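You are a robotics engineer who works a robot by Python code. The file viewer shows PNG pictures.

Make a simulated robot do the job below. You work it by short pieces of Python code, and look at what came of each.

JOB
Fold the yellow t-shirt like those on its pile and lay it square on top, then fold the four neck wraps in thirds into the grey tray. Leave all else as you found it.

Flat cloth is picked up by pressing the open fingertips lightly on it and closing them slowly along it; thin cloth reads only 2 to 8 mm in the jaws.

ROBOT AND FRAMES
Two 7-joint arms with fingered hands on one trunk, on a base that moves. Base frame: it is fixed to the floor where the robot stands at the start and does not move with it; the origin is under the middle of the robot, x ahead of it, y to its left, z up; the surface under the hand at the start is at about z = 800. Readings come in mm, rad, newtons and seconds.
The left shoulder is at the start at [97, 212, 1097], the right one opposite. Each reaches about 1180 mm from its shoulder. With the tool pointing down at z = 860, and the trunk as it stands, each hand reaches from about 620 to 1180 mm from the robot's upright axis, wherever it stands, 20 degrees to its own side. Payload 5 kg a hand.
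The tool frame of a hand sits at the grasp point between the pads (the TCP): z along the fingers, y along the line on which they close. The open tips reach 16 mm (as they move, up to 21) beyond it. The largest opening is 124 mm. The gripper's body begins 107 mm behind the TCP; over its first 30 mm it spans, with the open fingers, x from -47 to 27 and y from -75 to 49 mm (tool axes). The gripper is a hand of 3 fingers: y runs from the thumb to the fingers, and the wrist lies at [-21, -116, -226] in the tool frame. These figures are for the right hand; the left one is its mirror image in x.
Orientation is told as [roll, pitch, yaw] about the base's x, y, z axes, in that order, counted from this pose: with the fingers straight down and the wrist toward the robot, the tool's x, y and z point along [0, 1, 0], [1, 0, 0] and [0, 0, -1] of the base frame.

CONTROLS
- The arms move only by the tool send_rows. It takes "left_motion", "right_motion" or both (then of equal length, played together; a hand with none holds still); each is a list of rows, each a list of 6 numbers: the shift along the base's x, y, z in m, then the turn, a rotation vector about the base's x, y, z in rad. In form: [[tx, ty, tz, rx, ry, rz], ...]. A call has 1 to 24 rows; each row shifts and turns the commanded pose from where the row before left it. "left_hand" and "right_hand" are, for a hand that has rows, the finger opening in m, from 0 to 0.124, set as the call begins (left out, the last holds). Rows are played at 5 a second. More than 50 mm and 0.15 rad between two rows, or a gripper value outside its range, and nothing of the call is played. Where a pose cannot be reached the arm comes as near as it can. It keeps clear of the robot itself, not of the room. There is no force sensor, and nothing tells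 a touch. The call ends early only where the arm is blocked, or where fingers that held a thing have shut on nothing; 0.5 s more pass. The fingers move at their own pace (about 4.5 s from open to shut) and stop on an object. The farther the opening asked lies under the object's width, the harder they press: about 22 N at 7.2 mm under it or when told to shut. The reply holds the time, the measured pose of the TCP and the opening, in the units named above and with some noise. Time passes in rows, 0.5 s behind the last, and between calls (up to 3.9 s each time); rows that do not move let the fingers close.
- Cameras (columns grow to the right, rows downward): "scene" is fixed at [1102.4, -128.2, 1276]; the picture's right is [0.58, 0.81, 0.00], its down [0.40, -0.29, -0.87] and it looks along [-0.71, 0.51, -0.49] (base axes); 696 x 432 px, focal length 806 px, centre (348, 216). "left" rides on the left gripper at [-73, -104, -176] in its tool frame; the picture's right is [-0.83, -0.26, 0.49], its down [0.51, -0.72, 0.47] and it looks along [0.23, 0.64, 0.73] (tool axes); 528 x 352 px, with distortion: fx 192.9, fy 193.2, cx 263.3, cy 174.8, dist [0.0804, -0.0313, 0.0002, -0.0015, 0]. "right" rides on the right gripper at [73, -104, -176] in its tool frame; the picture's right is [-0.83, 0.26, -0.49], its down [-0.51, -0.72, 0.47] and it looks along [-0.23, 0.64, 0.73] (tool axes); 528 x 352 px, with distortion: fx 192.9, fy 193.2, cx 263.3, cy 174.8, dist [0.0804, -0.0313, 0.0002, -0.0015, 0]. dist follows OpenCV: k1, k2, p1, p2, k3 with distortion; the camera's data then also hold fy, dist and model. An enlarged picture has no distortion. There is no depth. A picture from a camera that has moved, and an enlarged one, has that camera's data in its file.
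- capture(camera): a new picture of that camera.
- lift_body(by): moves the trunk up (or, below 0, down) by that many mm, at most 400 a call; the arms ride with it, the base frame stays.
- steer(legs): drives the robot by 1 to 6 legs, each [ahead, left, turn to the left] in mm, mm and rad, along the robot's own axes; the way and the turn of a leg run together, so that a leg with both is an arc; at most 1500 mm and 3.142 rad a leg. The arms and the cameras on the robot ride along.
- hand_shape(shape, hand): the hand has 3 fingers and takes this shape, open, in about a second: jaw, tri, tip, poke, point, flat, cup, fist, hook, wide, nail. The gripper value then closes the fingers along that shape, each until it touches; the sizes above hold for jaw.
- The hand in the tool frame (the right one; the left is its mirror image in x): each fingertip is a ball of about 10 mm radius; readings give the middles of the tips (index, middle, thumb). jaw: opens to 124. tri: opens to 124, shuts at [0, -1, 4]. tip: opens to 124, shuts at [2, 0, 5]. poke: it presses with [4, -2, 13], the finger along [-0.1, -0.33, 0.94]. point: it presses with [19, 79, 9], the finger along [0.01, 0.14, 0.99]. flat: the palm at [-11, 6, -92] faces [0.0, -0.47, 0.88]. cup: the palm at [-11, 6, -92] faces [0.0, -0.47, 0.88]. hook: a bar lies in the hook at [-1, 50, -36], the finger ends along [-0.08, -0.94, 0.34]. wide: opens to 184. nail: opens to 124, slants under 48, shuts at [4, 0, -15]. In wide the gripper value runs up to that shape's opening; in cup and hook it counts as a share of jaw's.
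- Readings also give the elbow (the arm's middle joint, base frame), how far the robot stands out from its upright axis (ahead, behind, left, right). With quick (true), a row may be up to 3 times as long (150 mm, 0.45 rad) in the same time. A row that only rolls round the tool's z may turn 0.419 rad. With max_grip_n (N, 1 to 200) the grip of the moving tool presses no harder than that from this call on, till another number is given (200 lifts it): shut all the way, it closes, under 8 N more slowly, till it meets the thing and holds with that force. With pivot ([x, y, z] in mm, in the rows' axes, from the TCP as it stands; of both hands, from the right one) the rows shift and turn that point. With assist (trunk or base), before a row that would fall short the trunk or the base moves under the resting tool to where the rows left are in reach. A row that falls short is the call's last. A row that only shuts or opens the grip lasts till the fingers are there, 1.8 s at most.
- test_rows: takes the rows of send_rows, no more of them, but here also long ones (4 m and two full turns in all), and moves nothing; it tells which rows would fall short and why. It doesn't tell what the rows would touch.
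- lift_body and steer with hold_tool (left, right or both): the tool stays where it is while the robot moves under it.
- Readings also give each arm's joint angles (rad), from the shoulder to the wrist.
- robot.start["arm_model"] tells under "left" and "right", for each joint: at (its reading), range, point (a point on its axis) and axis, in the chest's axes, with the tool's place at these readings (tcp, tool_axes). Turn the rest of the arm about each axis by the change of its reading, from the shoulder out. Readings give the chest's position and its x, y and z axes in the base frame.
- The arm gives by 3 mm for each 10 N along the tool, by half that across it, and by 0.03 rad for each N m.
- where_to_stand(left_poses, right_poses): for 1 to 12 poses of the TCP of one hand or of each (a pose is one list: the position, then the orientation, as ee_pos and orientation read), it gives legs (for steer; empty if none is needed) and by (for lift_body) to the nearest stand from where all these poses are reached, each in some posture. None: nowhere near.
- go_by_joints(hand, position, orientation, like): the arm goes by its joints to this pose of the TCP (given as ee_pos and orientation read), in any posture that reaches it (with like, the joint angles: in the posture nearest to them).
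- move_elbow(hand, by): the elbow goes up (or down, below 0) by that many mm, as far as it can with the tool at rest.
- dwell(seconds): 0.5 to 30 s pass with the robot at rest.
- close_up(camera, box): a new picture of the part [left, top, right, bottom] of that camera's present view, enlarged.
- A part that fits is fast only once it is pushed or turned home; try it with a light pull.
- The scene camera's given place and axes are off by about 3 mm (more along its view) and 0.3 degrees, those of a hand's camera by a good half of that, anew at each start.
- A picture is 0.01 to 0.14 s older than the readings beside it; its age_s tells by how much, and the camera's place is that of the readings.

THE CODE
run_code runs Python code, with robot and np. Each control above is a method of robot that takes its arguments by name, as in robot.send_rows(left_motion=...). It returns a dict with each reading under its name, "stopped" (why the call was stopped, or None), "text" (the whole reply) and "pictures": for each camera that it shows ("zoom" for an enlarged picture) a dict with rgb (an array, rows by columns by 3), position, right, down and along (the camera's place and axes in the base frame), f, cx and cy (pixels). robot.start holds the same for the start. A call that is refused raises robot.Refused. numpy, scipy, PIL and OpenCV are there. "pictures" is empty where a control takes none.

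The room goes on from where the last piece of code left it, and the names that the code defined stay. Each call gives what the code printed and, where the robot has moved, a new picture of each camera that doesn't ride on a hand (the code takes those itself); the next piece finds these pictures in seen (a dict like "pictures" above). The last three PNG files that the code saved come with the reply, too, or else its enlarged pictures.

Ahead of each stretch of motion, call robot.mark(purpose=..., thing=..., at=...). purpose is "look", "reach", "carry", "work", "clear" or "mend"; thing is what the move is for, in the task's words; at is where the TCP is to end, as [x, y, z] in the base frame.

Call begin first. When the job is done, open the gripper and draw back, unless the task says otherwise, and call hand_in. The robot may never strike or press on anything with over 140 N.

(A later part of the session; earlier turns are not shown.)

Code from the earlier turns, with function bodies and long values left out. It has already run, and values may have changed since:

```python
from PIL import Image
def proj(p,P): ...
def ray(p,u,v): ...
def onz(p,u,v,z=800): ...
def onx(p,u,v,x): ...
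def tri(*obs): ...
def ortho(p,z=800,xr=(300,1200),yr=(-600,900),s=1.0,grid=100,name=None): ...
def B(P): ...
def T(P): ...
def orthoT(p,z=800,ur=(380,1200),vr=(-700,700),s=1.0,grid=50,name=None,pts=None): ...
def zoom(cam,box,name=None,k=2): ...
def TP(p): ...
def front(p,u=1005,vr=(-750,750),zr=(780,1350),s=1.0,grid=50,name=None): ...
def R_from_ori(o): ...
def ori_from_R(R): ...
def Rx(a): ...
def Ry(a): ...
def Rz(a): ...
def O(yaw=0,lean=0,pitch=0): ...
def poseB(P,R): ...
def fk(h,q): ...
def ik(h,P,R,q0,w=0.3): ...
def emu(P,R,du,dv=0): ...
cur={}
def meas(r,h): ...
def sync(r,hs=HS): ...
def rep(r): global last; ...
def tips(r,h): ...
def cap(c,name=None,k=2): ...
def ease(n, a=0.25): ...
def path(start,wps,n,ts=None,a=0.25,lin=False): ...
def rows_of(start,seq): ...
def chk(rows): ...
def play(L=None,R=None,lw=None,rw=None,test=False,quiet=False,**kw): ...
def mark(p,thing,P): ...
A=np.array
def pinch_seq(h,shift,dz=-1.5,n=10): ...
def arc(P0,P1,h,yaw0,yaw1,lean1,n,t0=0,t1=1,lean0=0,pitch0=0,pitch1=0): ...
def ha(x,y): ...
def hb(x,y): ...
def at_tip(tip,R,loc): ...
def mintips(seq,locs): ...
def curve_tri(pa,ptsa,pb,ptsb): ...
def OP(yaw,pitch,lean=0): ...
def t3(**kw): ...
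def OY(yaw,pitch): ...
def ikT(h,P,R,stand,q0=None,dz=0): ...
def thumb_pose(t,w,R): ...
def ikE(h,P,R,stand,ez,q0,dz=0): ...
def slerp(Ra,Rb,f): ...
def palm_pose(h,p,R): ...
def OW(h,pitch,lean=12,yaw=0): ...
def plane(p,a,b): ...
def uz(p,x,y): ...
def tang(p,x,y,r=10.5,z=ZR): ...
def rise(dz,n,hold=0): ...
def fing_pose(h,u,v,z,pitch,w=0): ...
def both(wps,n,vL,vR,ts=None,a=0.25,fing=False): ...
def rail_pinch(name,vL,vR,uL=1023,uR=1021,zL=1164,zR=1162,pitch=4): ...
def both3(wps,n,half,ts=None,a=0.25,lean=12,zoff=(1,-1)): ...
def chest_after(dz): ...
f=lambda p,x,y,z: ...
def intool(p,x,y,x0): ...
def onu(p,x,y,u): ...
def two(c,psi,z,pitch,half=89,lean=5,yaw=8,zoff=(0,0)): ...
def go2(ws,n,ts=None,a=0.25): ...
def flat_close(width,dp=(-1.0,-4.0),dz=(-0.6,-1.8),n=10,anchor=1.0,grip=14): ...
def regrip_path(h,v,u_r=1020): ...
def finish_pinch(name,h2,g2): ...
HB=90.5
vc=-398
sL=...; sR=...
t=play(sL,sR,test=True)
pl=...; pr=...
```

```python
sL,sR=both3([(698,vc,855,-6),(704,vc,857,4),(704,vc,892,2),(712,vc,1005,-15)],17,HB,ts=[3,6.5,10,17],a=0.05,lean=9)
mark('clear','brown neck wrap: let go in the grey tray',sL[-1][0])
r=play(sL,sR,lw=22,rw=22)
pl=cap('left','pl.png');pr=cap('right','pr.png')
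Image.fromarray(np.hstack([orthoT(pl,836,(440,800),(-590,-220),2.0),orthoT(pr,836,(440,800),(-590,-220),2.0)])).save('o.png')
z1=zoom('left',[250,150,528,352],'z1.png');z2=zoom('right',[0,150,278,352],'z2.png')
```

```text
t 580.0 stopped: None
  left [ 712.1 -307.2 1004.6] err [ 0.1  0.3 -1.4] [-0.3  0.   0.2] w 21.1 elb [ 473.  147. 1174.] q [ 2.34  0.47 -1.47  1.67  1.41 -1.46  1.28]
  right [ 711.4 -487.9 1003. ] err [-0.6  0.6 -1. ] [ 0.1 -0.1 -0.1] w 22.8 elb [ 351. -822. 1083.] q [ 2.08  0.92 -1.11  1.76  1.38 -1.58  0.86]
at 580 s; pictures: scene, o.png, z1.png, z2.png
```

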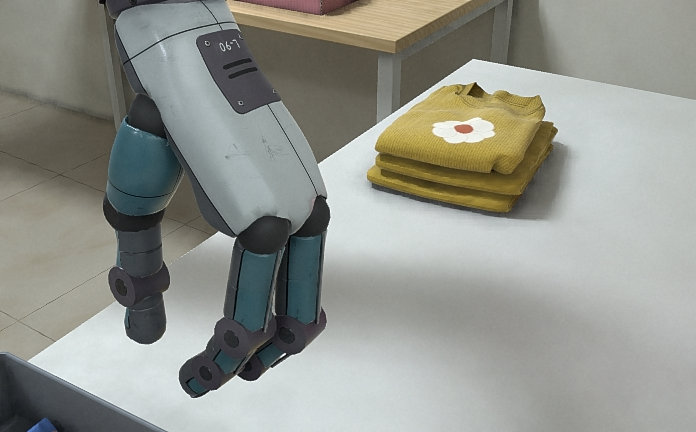

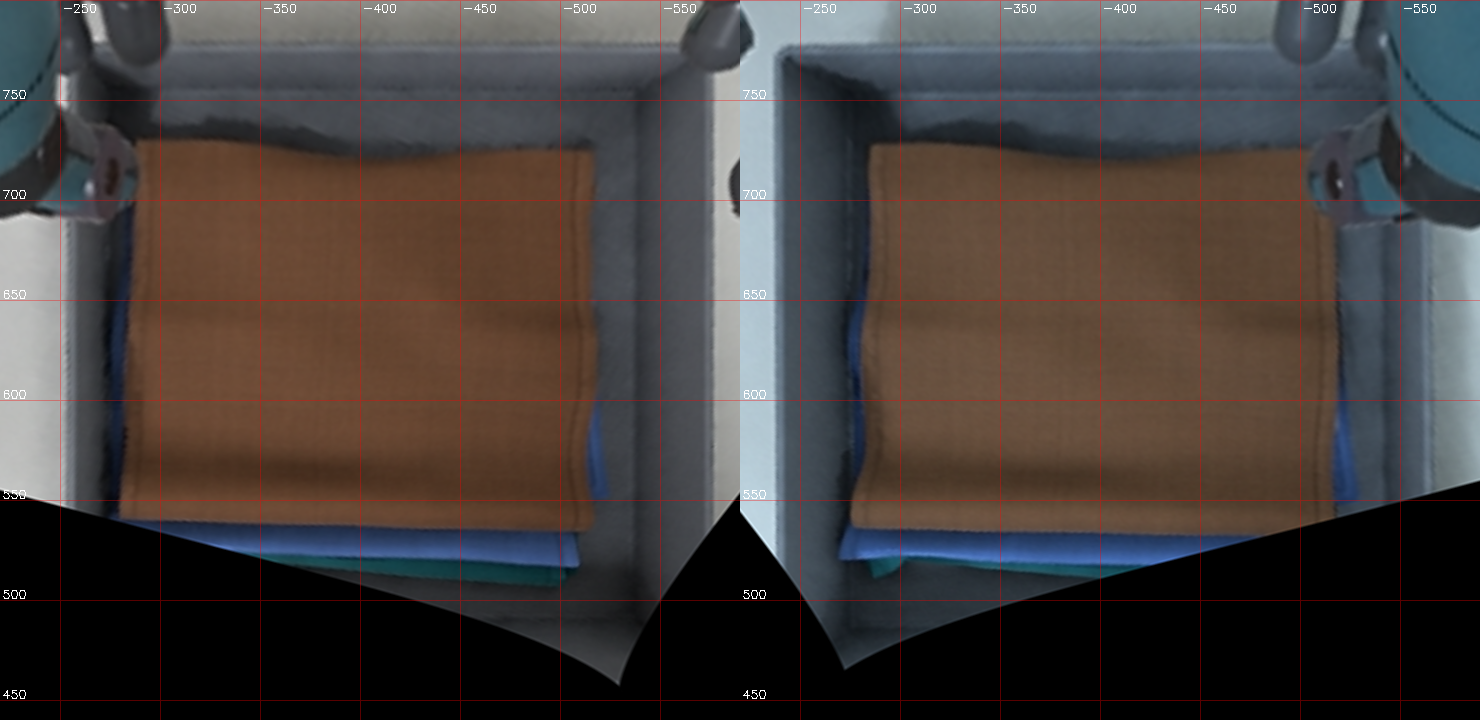

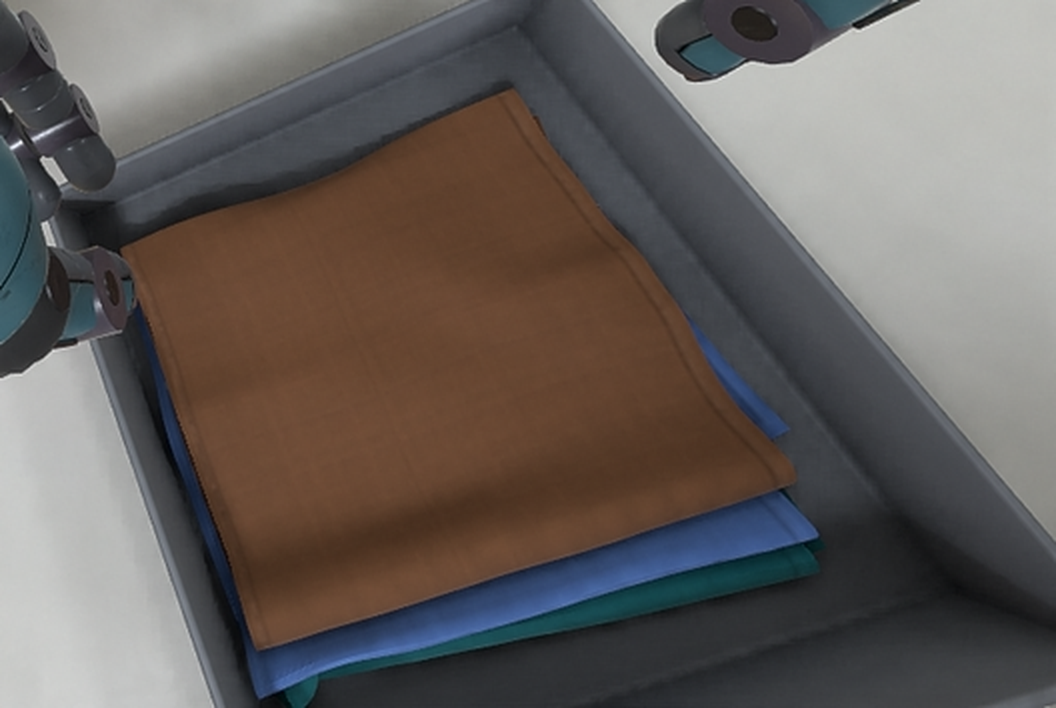

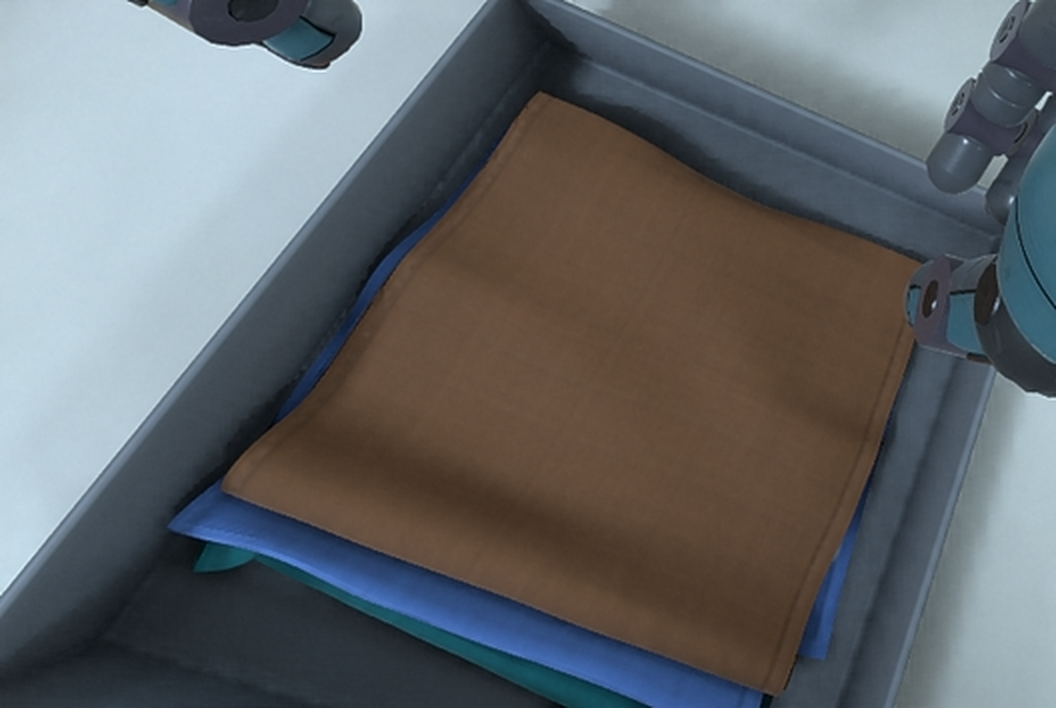

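```python
print(t3(z1=(257,651),z2=(222,489)),t3(z1=(797,483),z2=(780,696)),t3(z1=(259,698),z2=(168,528)),t3(z1=(122,248),z2=(540,93)))
vc=120
mark('reach','pink neck wrap',A([1020,vc+89,1203]))
r=robot.steer(legs=[[0,300,0]]);sync(r);rep(r)
print(r['robot x, y, heading'],np.round(T(A(r['robot x, y, heading'][:2]+[0]))))
sL,sR=both3([(800,-20,1112,-5),(930,85,1203,3),(1020.5,vc,1203,7)],16,89,lean=12,a=0.25)
t=play(sL,sR,test=True)
if 'every row' in t['text']:
    r=play(sL,sR,lw=40,rw=40)
    z1=zoom('left',[230,120,460,320],'z1.png');z2=zoom('right',[68,120,298,320],'z2.png')
```

```text
(array([ 541., -282.,  844.]), [1.8, 1.8]) (array([ 529., -520.,  823.]), [0.7, 0.7]) (array([ 527., -276.,  847.]), [2.0, 2.0]) (array([ 726., -291.,  845.]), [0.9, 0.9])
t 583.3 stopped: None
  left [ 713.   -11.  1004.9] err [0. 0. 0.] [0. 0. 0.] w 21.1 elb [ 474.  444. 1174.] q [ 2.34  0.47 -1.47  1.67  1.41 -1.46  1.29]
  right [ 712.3 -191.2 1003. ] err [0. 0. 0.] [0. 0. 0.] w 22.8 elb [ 351. -525. 1083.] q [ 2.08  0.92 -1.11  1.76  1.38 -1.58  0.86]
[-72.9, 19.9, 0.398] [-59.  47.   0.]
{'left': (np.float64(36.7), np.float64(0.038)), 'right': (np.float64(36.9), np.float64(0.038))}
every row is in reach
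left fingertips at the last pose, as now bent (base frame): [[880.0, 592.0, 1203.0], [871.0, 614.0, 1198.0], [838.0, 583.0, 1198.0]]
right fingertips at the last pose, as now bent (base frame): [[942.0, 445.0, 1202.0], [953.0, 423.0, 1198.0], [907.0, 420.0, 1196.0]]
t 587.6 stopped: None
  left [1020.6  209.9 1203.5] err [ 0.1  0.9 -0.5] [-0.   0.4 -0.2] w 39.1 elb [ 484.  375. 1233.] q [ 2.47  0.32 -1.32  0.63  1.39 -1.2   0.38]
  right [1021.2   31.3 1201.2] err [ 0.7  0.3 -0.8] [-0.2 -0.1  0.1] w 40.5 elb [ 500. -176. 1223.] q [ 2.42  0.09 -1.11  0.55  1.12 -1.24  0.48]
at 588 s; pictures: scene, z1.png, z2.png
```

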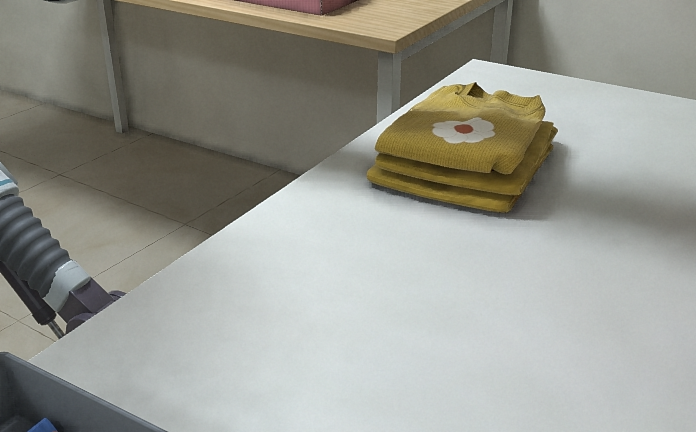

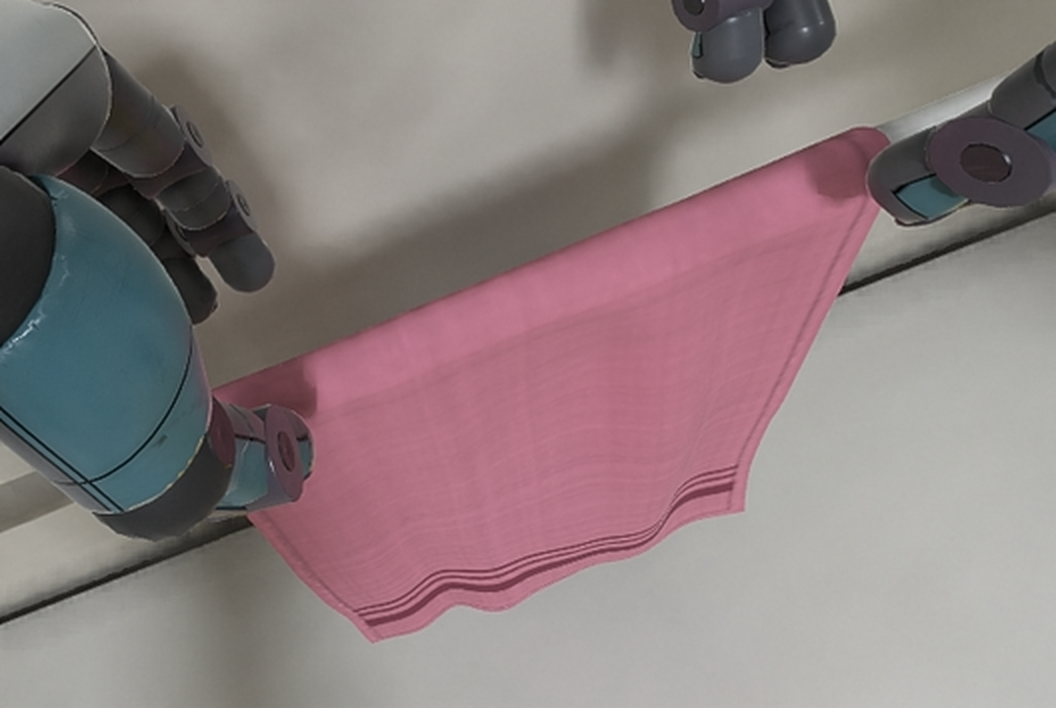

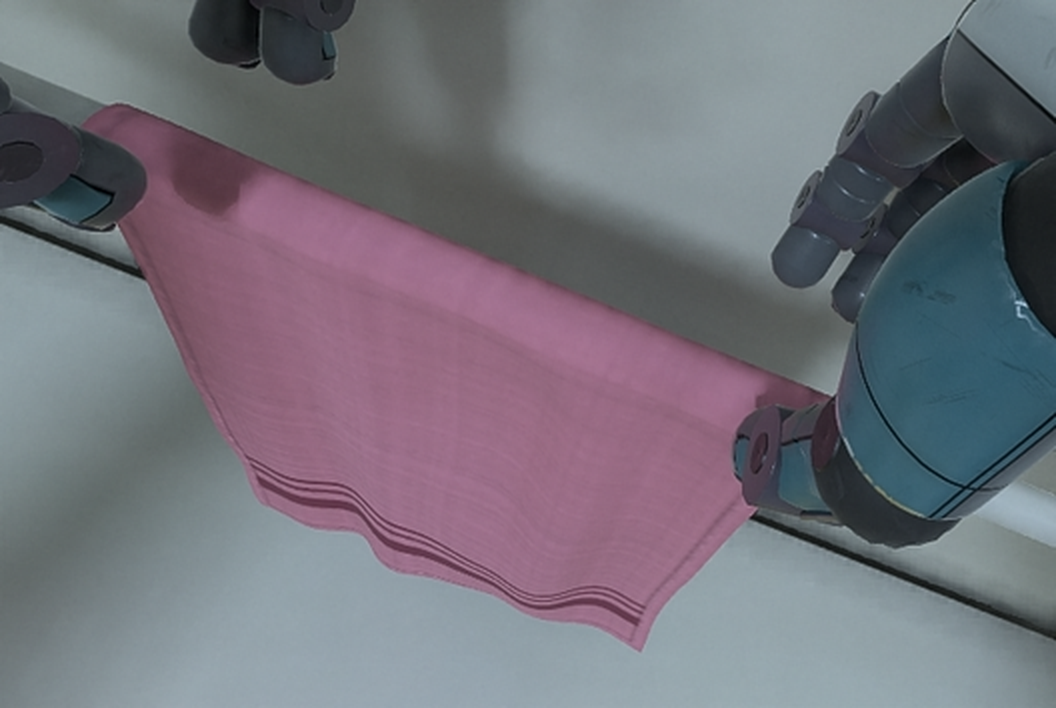

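```python
a1,a2=tang(z1,863,126),tang(z2,121,103)
print(a1,a2,tang(z1,600,237),tang(z1,220,388),tang(z2,500,260),tang(z2,830,395))
h1,h2=t3(z1=(373,643),z2=(260,501)),t3(z1=(745,512),z2=(641,652));print(h1,h2)
vc=round((a1[1]+a2[1])/2,1);print(vc)
if abs(vc-(h1[0][1]+h2[0][1])/2)<5:
    vL,vR=vc+89,vc-89
    r=rail_pinch('pink neck wrap',vL,vR,uL=1021.5,uR=1020.3)
    z1=zoom('left',[230,100,480,290],'z1.png');z2=zoom('right',[48,100,298,290],'z2.png')
```

```text
(np.float64(1019.8), np.float64(0.7)) (np.float64(1019.5), np.float64(259.2)) (np.float64(1019.3), np.float64(90.6)) (np.float64(1021.9), np.float64(228.5)) (np.float64(1020.0), np.float64(132.3)) (np.float64(1021.1), np.float64(12.1))
(array([1003.,  241.,  907.]), [1.7, 1.7]) (array([1004.,   14.,  883.]), [0.8, 0.8])
130.0
closed [[-8.7, 14.9, 5.5], [15.9, 10.0, 7.2], [0.4, -16.4, 4.8]] [[9.2, 15.3, 6.4], [-14.6, 13.4, 4.9], [-0.6, -17.3, 4.4]] [ 0.6  0.6 -1.9] [ 1.1  0.4 -1.9]
t 599.2 stopped: None
  left [1021.5  219.9 1195.8] err [ 0.   0.9 -0.2] [ 0.   0.1 -0.1] w 0.0 elb [ 488.  357. 1234.] q [ 2.47  0.28 -1.28  0.53  1.39 -1.24  0.32]
  right [1020.6   42.2 1193.5] err [ 0.3  1.2 -0.5] [-0.1 -0.1  0.2] w 1.4 elb [ 497. -140. 1233.] q [ 2.44  0.01 -1.08  0.4   1.12 -1.25  0.42]
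[[-8.2, 9.4, 5.2], [15.4, 6.4, 4.8], [0.5, -9.9, 3.5]] [[8.3, 7.4, 5.0], [-16.0, 9.0, 4.0], [0.1, -9.6, 2.8]]
at 600 s; pictures: scene, z1.png, z2.png
```

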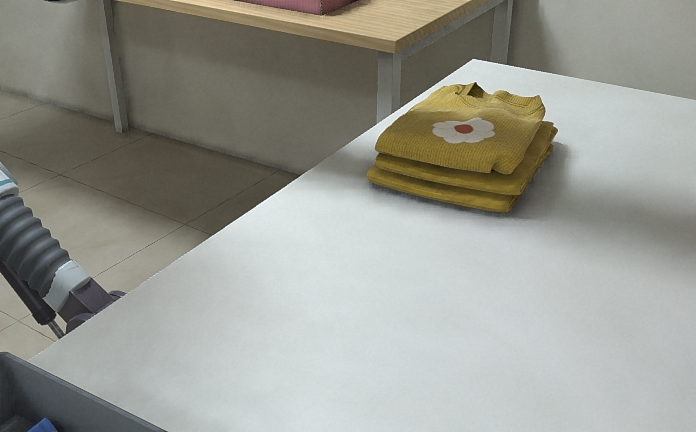

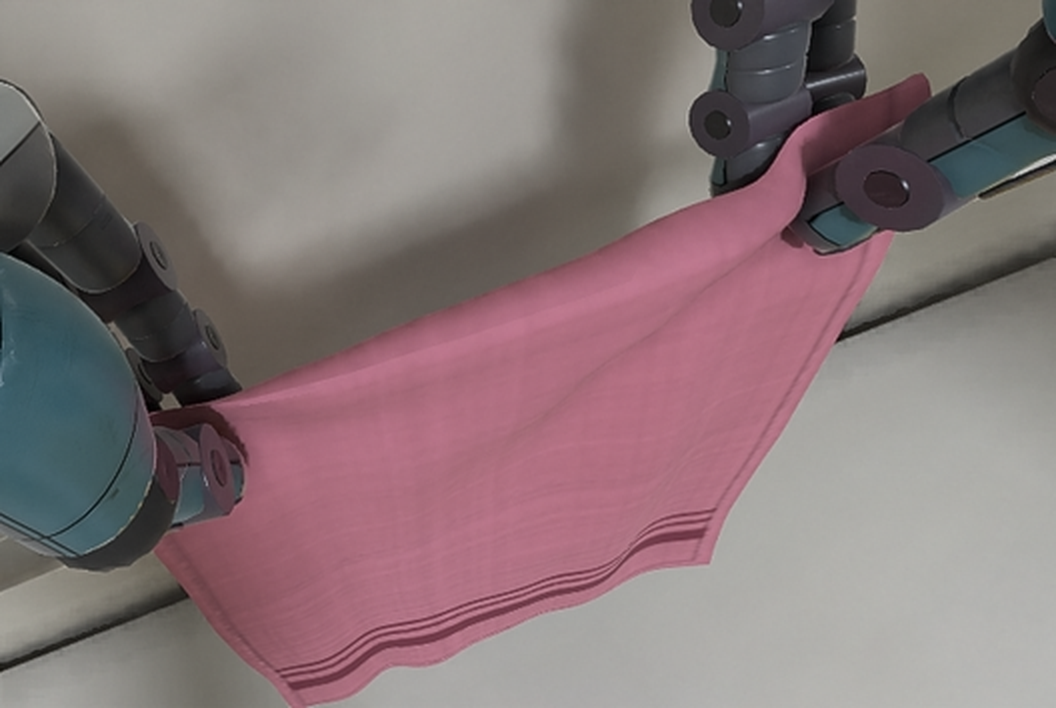

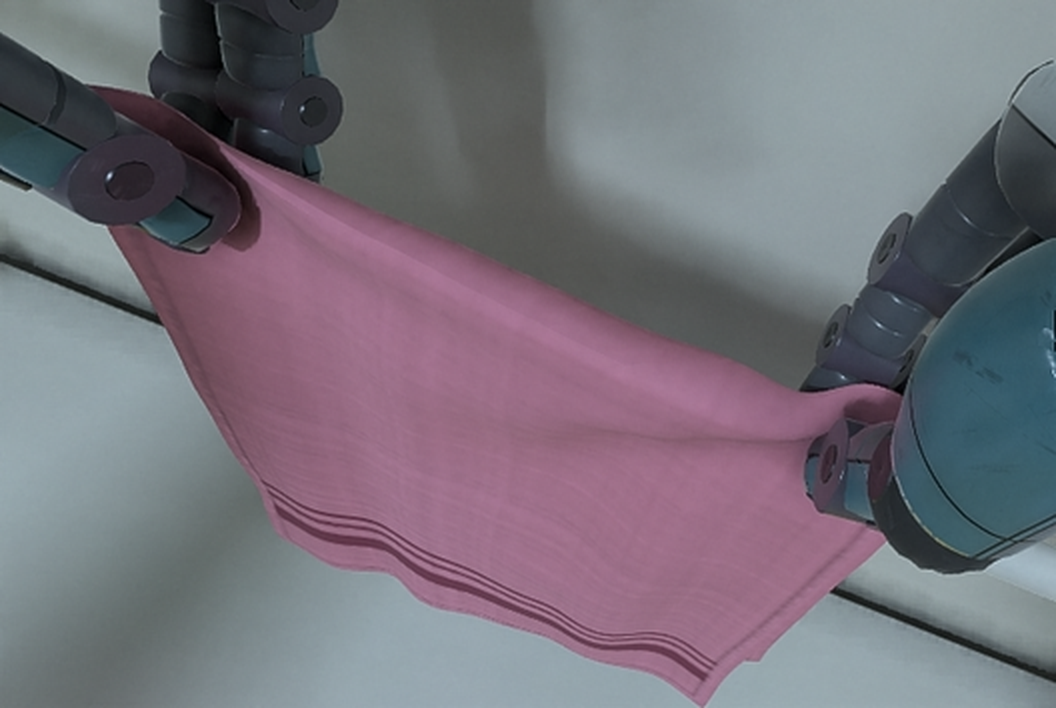

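```python
sL,sR=both([(1003,1192,17),(978,1164,36),(977,1125,50)],12,vL,vR,ts=[1,2.15,3.3],fing=True)
t=play(sL,sR,test=True)
if 'every row' in t['text']:
    mark('work','pink neck wrap: draw it forward to its third line',sL[-1][0])
    r=play(sL,sR)
    print(r['left_fingertips'],r['right_fingertips'])
    pl=cap('left','pl.png');pr=cap('right','pr.png')
```

```text
{'left': (np.float64(13.4), np.float64(0.097)), 'right': (np.float64(13.5), np.float64(0.097))}
every row is in reach
left fingertips at the last pose, as now bent (base frame): [[817.0, 576.0, 1126.0], [809.0, 598.0, 1120.0], [801.0, 578.0, 1111.0]]
right fingertips at the last pose, as now bent (base frame): [[878.0, 429.0, 1124.0], [891.0, 408.0, 1122.0], [871.0, 416.0, 1111.0]]
t 602.5 stopped: None
  left [ 967.7  219.5 1120.6] err [-0.5  0.5 -0. ] [ 0.   0.1 -0. ] w 0.0 elb [ 402.  573. 1081.] q [ 2.12  0.79 -1.31  1.6   0.3  -0.68  1.31]
  right [ 968.    41.5 1120. ] err [-0.3  0.5 -0.6] [ 0.1 -0.  -0.1] w 1.4 elb [ 469. -366. 1054.] q [ 2.06  0.5  -1.23  1.55  0.17 -0.89  1.31]
[[-9.3, 9.3, 4.5], [15.9, 4.4, 5.7], [0.5, -9.9, 3.5]] [[8.9, 7.4, 4.4], [-16.0, 9.0, 4.0], [-0.8, -8.9, 3.2]]
at 603 s; pictures: scene, pl.png, pr.png
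```

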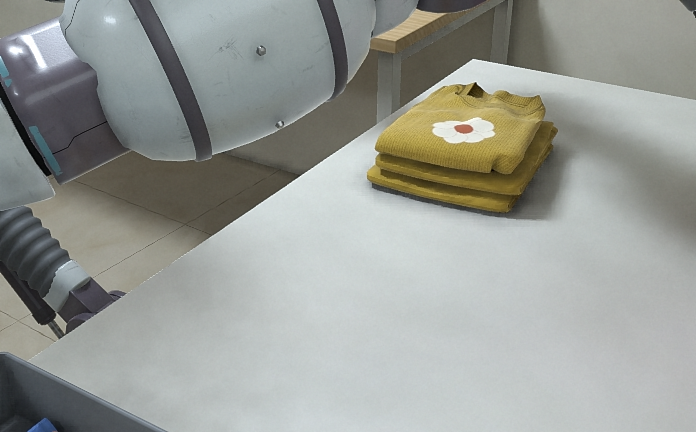

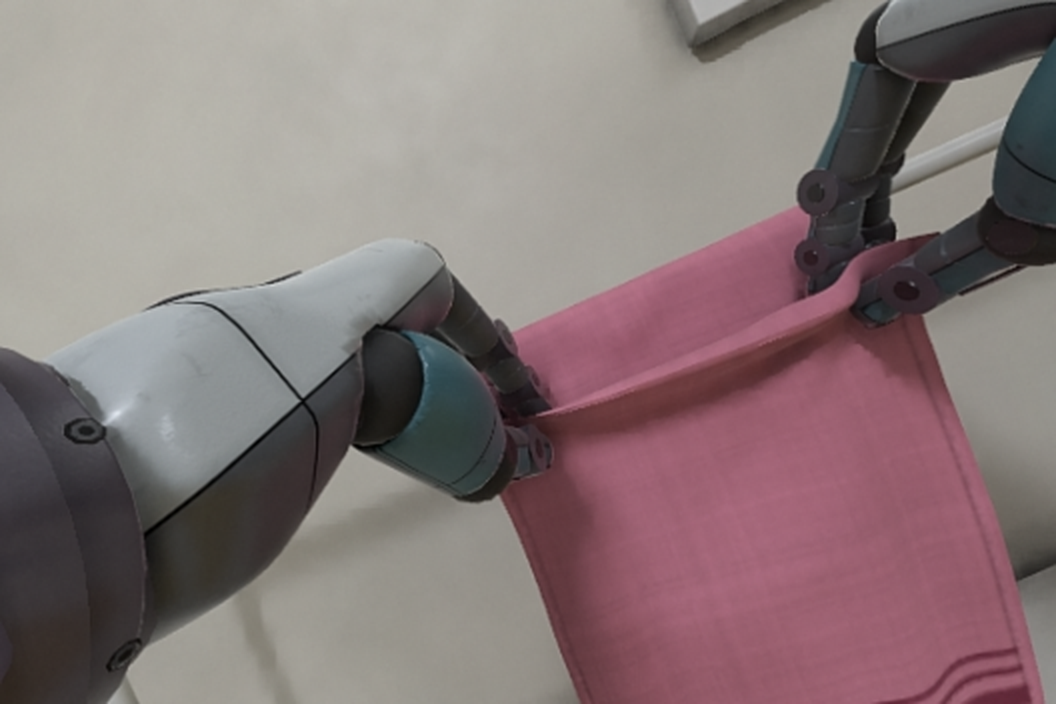

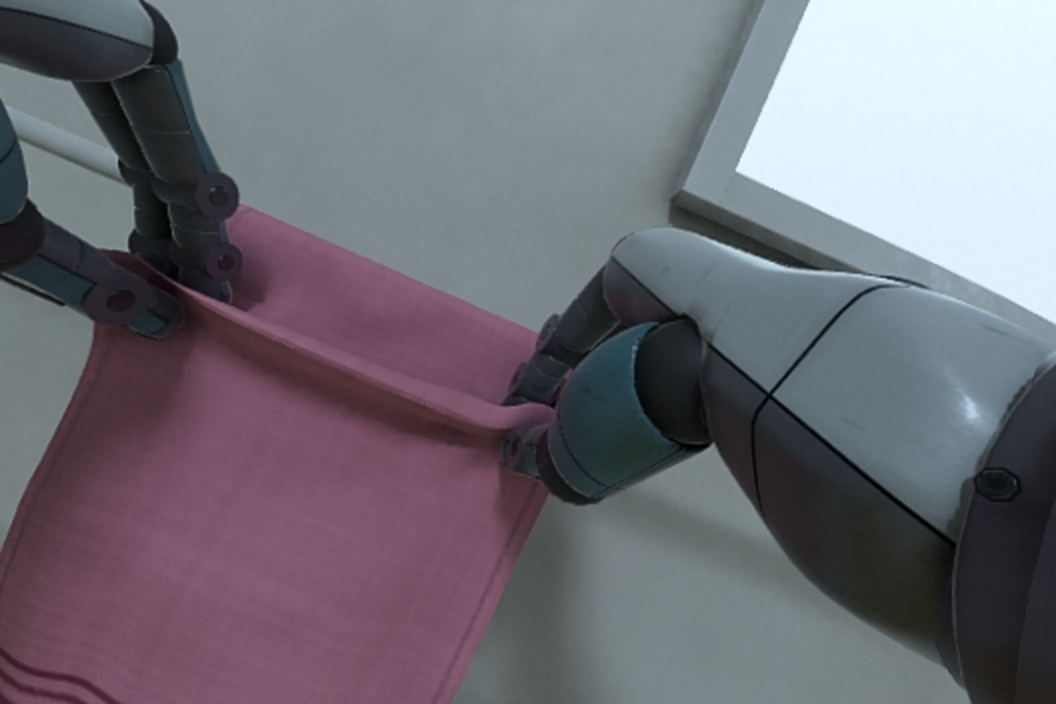

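```python
def regrip_path(h,v,u_r=1020):
    return path(cur[h],[(A([u,v,z],float),OW(h,p)) for u,z,p in [(957,1116,50),(954,1158,36),(985,1201,17),(u_r,1198,5)]],17,ts=[5,9.2,13.4,17],a=0.0)
mark('reach','pink neck wrap: its third line on the rail',A([1021.5,vL,1164]))
r=play(regrip_path('left',vL-2,1021.5),None,lw=38)
z1=zoom('left',[230,120,460,340],'z1.png');pr=cap('right','pr.png')
```

```text
t 607.4 stopped: None
  left [1022.   217.1 1196.5] err [ 0.5  0.1 -1.5] [0.1 0.1 0.1] w 37.6 elb [ 485.  365. 1237.] q [ 2.48  0.3  -1.35  0.57  1.43 -1.21  0.35]
  right [ 968.2   41.9 1120.2] err [-0.1  0.9 -0.4] [ 0.1  0.1 -0. ] w 1.4 elb [ 469. -366. 1054.] q [ 2.06  0.5  -1.23  1.55  0.17 -0.89  1.31]
at 608 s; pictures: scene, z1.png, pr.png
```

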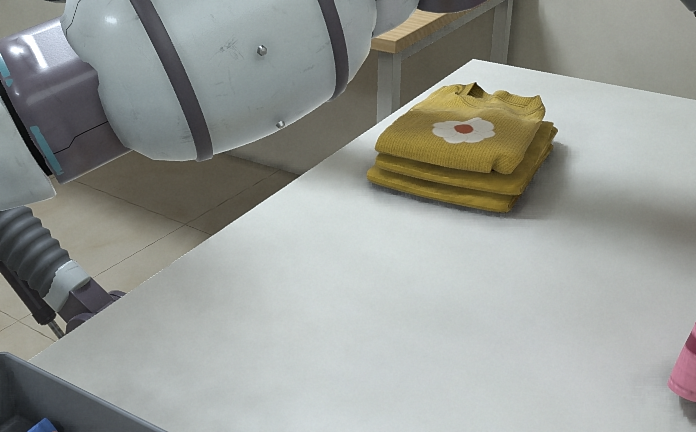

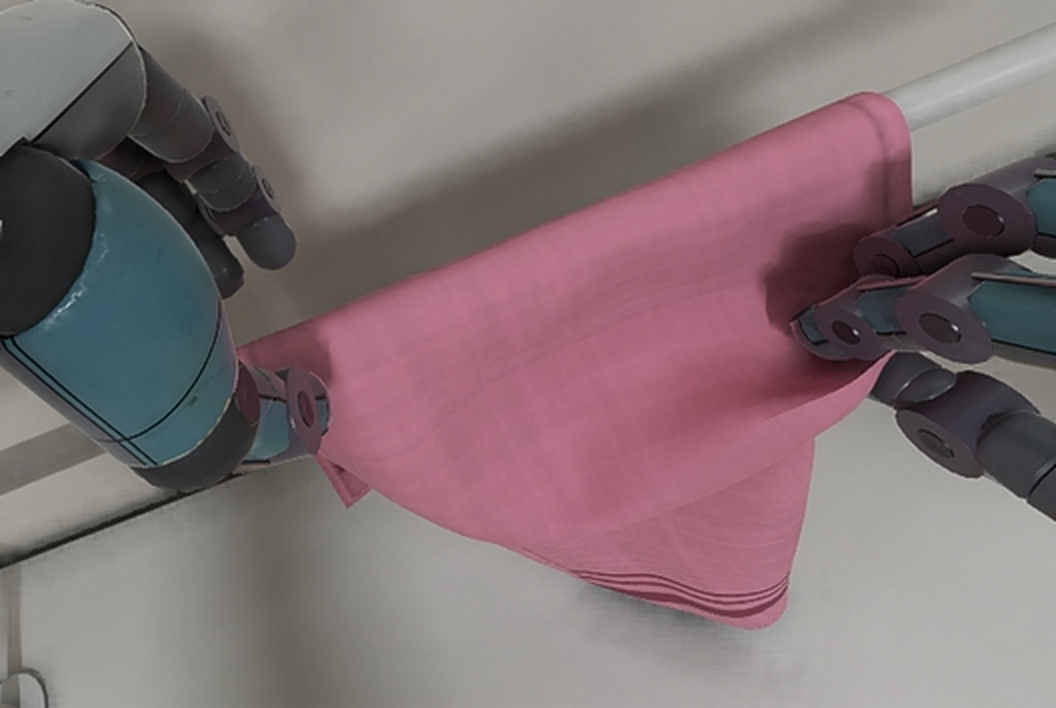

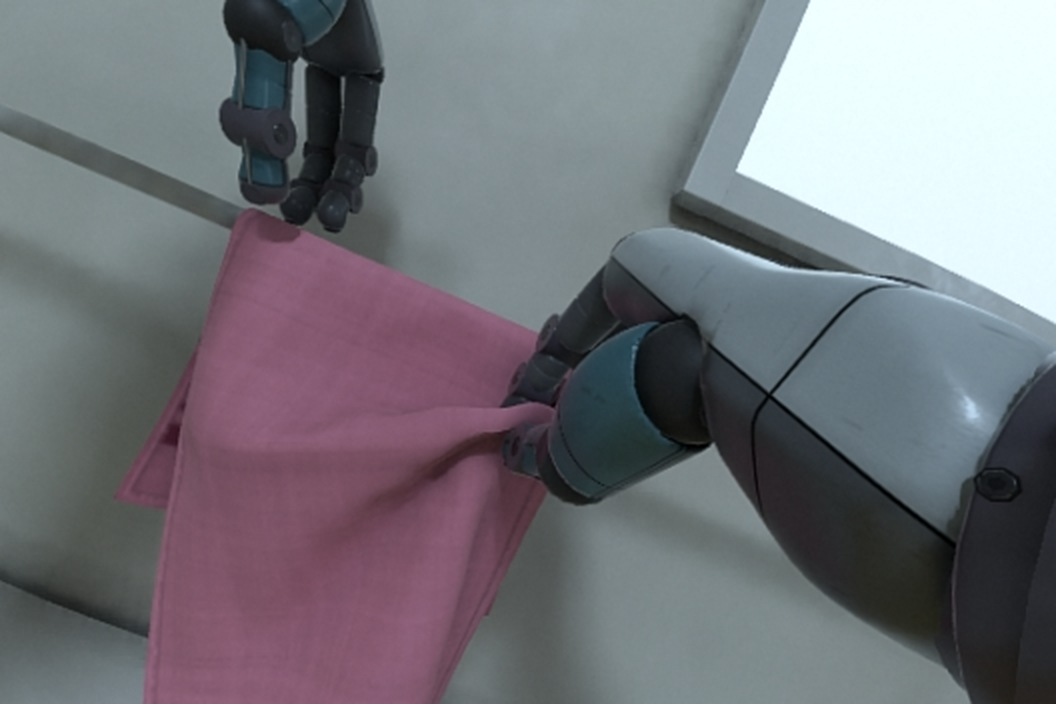

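```python
print('flap L',t3(z1=(349,506),pr=(114,498)),[onu(pr,114,498,u) for u in (1015,1025,1035)])
print('flap R',[onu(pr,490,614,u) for u in (1015,1025,1035)])
print('edges',tang(z1,868,92),onu(pr,231,229,1012),onu(z1,892,103,1021))
```

```text
flap L (array([1022.,  248.,  978.]), [5.5, 5.5]) [array([1015.,  250.,  981.]), array([1025.,  256.,  974.]), array([1035.,  263.,  967.])]
flap R [array([1015.,   10.,  992.]), array([1025.,    7.,  985.]), array([1035.,    5.,  978.])]
edges (np.float64(1020.0), np.float64(-0.8)) [1012.  250. 1157.] [ 1.021e+03 -1.000e+00  1.169e+03]
at 608 s; pictures: none, as the robot has not moved
```

```python
vL=217;gL=(A([1021.5,vL,1164.]),OW('left',4))
r=play(path(cur['left'],[gL],4),None,quiet=True)
r=play([gL]*6,None,lw=0,max_grip_n=9,quiet=True)
print(r['stopped'],r['left_fingertips'],np.round(meas(r,'left')[0]-gL[0],1))
if not r['stopped']:
    vR=37
    mark('reach','pink neck wrap: its third line on the rail',A([1020.3,vR,1162]))
    r=play(None,regrip_path('right',vR,1020.3),rw=38)
    z1=zoom('left',[230,120,480,340],'z1.png');z2=zoom('right',[48,120,298,340],'z2.png')
```

```text
None [[-9.0, 14.9, 6.1], [16.1, 9.8, 5.6], [0.0, -16.1, 4.4]] [ 1.   1.2 -2.2]
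t 617.7 stopped: None
  left [1022.4  218.4 1161.7] err [ 0.9  1.4 -2.3] [0.1 0.4 0.3] w 3.7 elb [ 486.  381. 1221.] q [ 2.44  0.33 -1.38  0.64  1.44 -1.19  0.39]
  right [1020.3   38.3 1197.9] err [-0.   1.3 -0.1] [-0.1 -0.2 -0. ] w 37.4 elb [ 497. -159. 1231.] q [ 2.44  0.06 -1.14  0.48  1.16 -1.24  0.46]
at 618 s; pictures: scene, z1.png, z2.png
```

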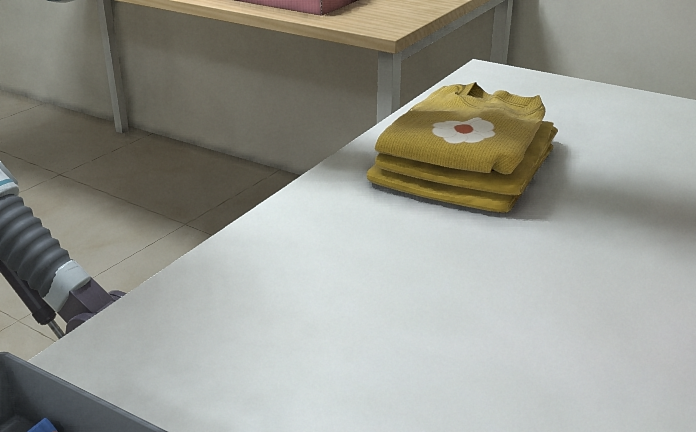

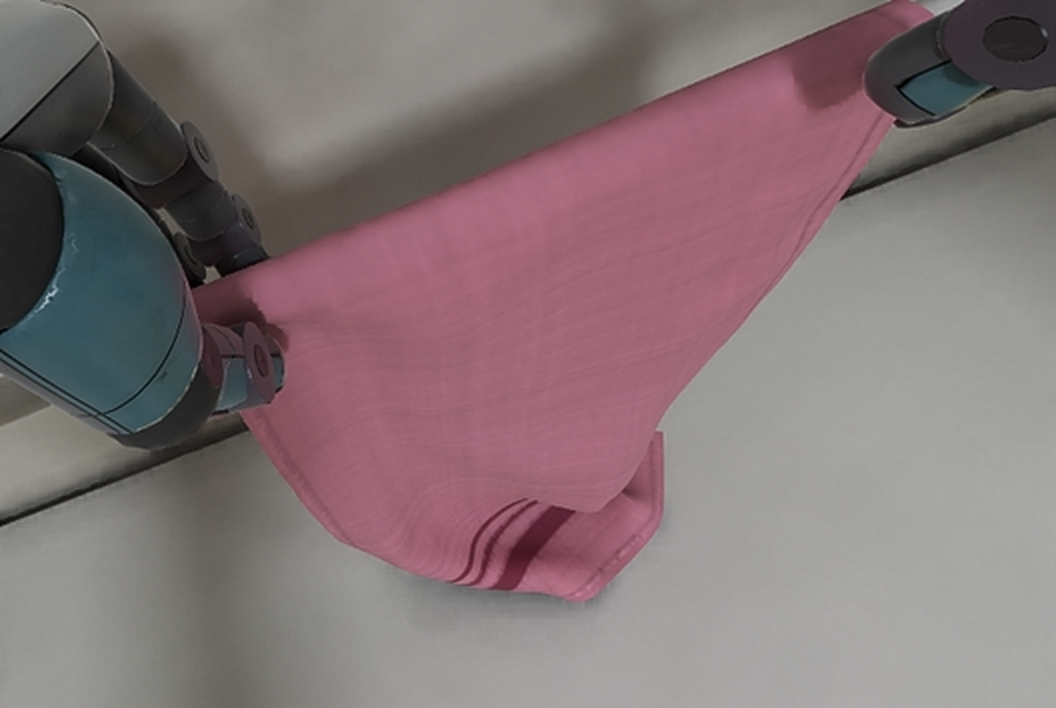

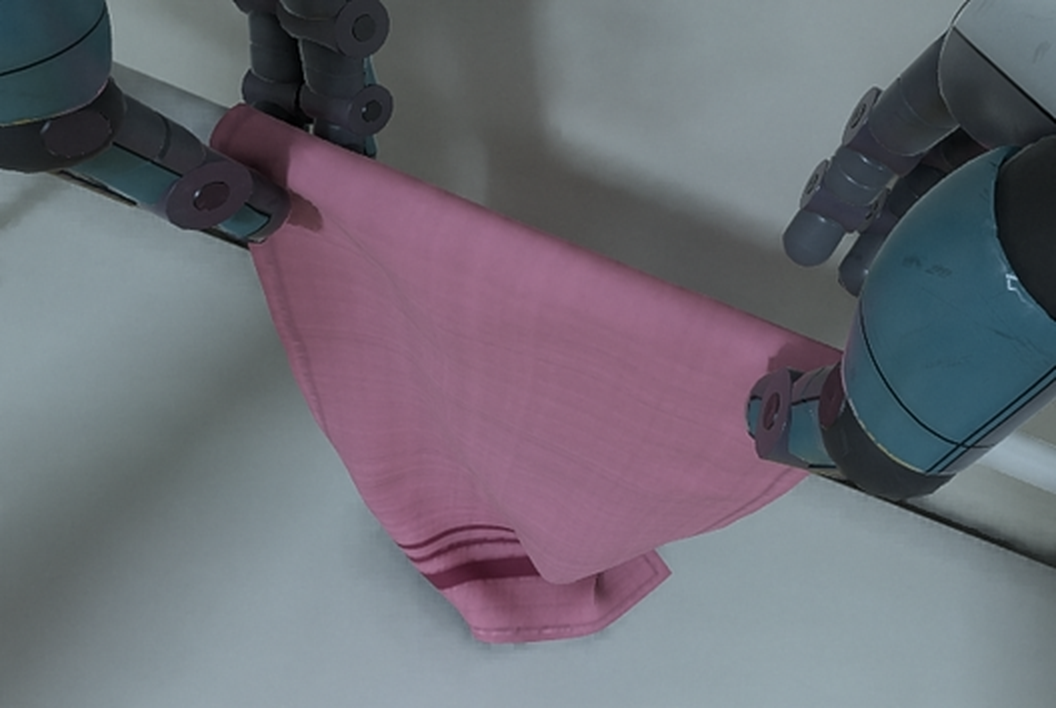

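```python
print(tang(z1,905,0),tang(z2,243,104))
vR=36
r=finish_pinch('pink neck wrap','right',(A([1020.3,vR,1162.]),OW('right',6)))
z1=zoom('left',[230,100,480,310],'z1.png');z2=zoom('right',[48,100,298,310],'z2.png')
```

```text
(np.float64(1019.5), np.float64(-7.6)) (np.float64(1020.7), np.float64(248.8))
closed [[-9.0, 14.9, 6.1], [16.2, 8.7, 5.2], [0.0, -16.1, 4.4]] [[7.9, 15.5, 6.4], [-16.4, 14.7, 3.9], [-0.2, -16.0, 4.0]]
t 628.4 stopped: None
  left [1021.2  218.  1195.1] err [-0.3  1.  -0.9] [-0.2  0.1  0.1] w 0.0 elb [ 485.  361. 1240.] q [ 2.47  0.29 -1.36  0.55  1.45 -1.22  0.34]
  right [1020.5   37.6 1192.8] err [ 0.2  1.6 -1.2] [-0.3 -0.   0.1] w 3.9 elb [ 500. -171. 1225.] q [ 2.42  0.08 -1.15  0.53  1.15 -1.23  0.49]
[[-9.3, 7.8, 5.5], [15.7, 2.9, 4.2], [-0.5, -9.9, 2.7]] [[7.9, 8.0, 4.0], [-15.7, 10.1, 3.1], [-0.7, -10.1, 2.4]]
at 629 s; pictures: scene, z1.png, z2.png
```

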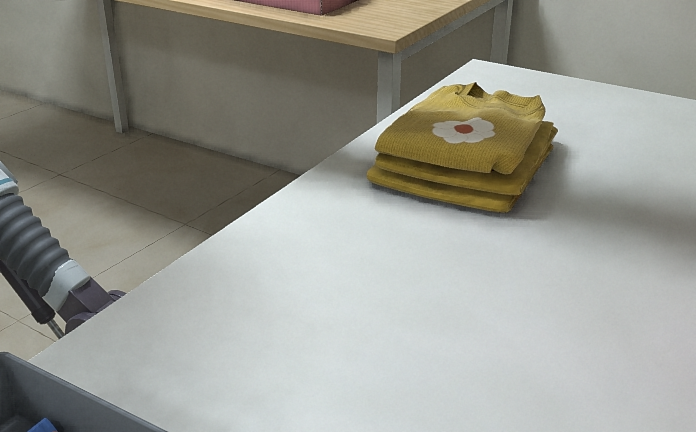

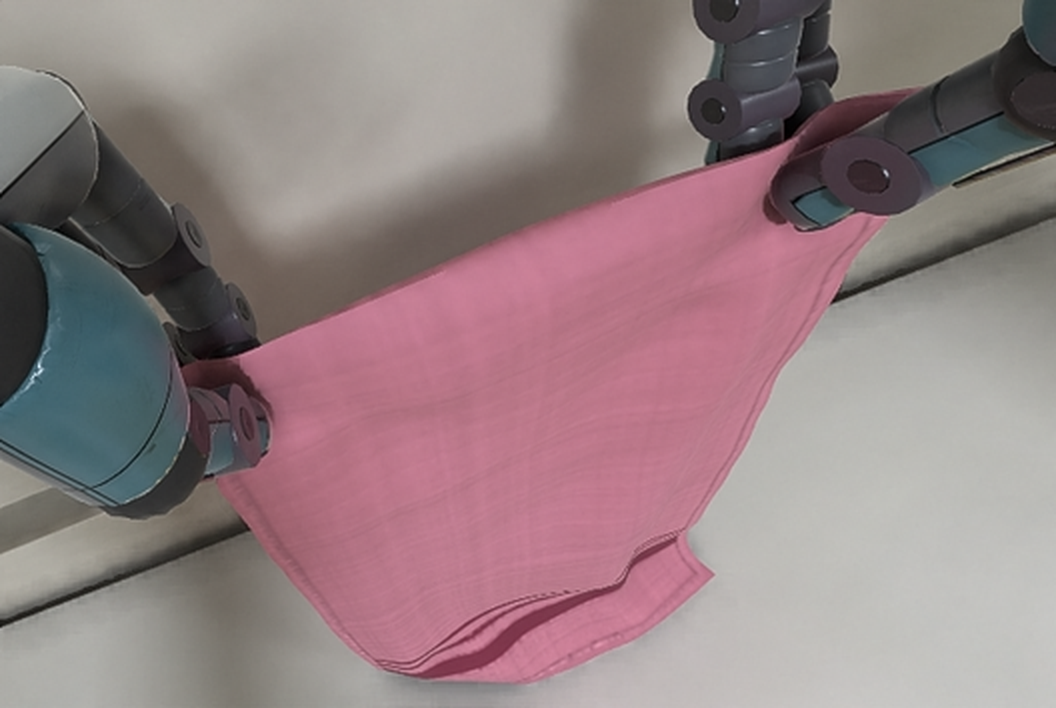

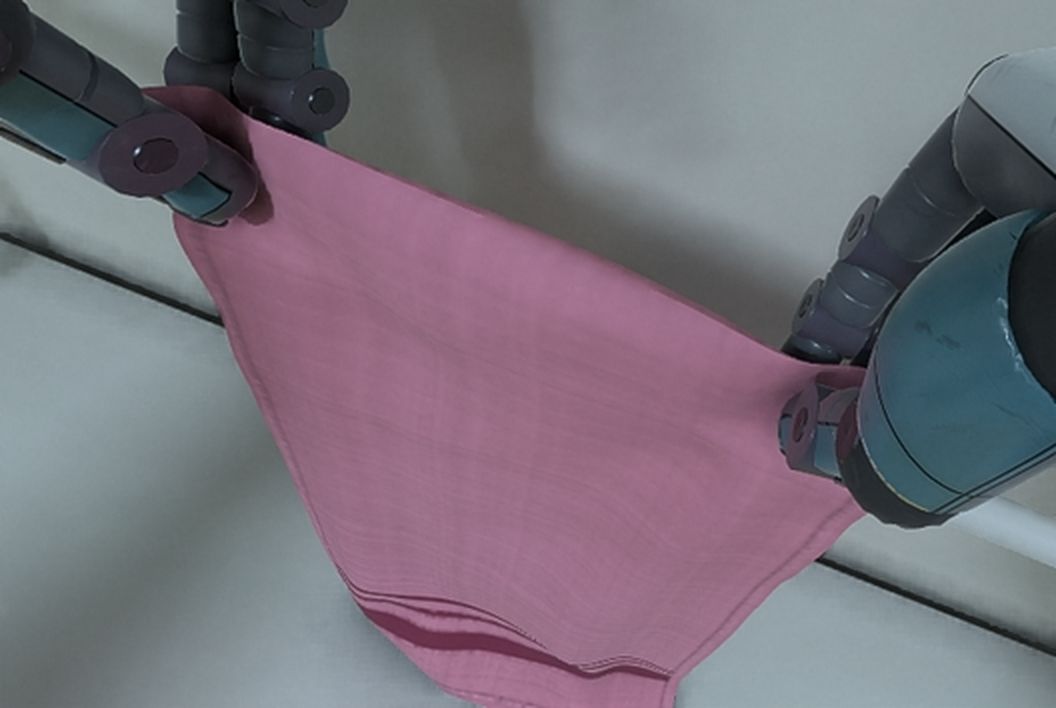

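```python
vc=126.5;HB=90.5
sL,sR=both3([(1003,vc,1252,10),(930,vc-6,1325,16),(840,80,1342,15),(748,27,1335,10)],22,HB,a=0.3,lean=11)
t=play(sL,sR,test=True)
if 'every row' in t['text']:
    mark('carry','pink neck wrap to the grey tray',A([748,-397+HB,1335]))
    r=play(sL,sR)
    if not r['stopped']:
        r=robot.steer(legs=[[0,-424,0]]);sync(r);rep(r)
        print(np.round(T(A(r['robot x, y, heading'][:2]+[0]))),r['robot x, y, heading'][2],r['left_fingertips'],r['right_fingertips'])
```

```text
{'left': (np.float64(23.4), np.float64(0.032)), 'right': (np.float64(23.4), np.float64(0.022))}
every row is in reach
left fingertips at the last pose, as now bent (base frame): [[653.0, 395.0, 1333.0], [640.0, 416.0, 1329.0], [633.0, 397.0, 1330.0]]
right fingertips at the last pose, as now bent (base frame): [[717.0, 246.0, 1332.0], [729.0, 226.0, 1328.0], [704.0, 231.0, 1329.0]]
t 634.3 stopped: None
  left [ 747.7  118.1 1335. ] err [-0.3  0.6 -1. ] [-0.   0.2  0.2] w 0.0 elb [ 401.  504. 1298.] q [ 2.66  0.61 -1.3   1.55  1.37 -1.51  1.01]
  right [ 748.1  -62.8 1332.6] err [ 0.1  0.7 -1.4] [-0.3 -0.  -0.2] w 3.7 elb [ 417. -418. 1246.] q [ 2.51  0.62 -1.07  1.56  1.26 -1.63  0.93]
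t 638.7 stopped: None
  left [ 747.4 -304.1 1334.9] err [0. 0. 0.] [0. 0. 0.] w 0.0 elb [ 395.   78. 1298.] q [ 2.66  0.61 -1.3   1.55  1.37 -1.51  1.01]
  right [ 750.5 -485.3 1332.5] err [0. 0. 0.] [0. 0. 0.] w 0.0 elb [ 424. -844. 1246.] q [ 2.5   0.62 -1.07  1.56  1.26 -1.63  0.93]
[ -59. -386.    0.] 0.413 [[-9.3, 7.8, 5.5], [16.2, 2.7, 5.0], [-0.4, -10.4, 3.9]] [[9.6, 7.3, 5.5], [-15.0, 7.3, 3.4], [-0.7, -8.6, 3.2]]
at 639 s; pictures: scene
```

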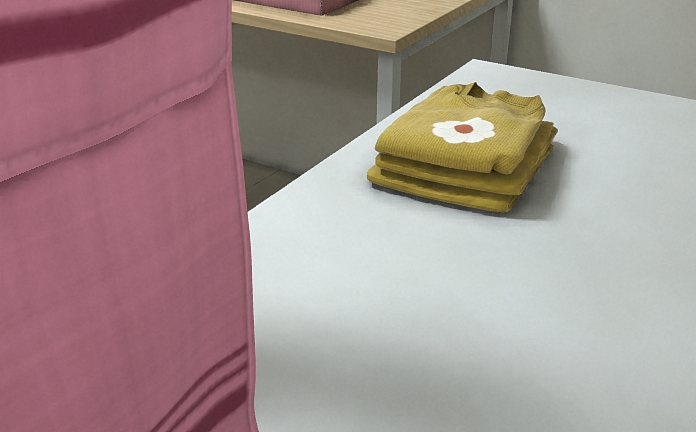

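```python
z1=zoom('left',[270,200,480,352],'z1.png');z2=zoom('right',[50,200,280,352],'z2.png');ps=cap('scene','ps.png')
```

```text
at 642 s; pictures: z1.png, z2.png, ps.png
```

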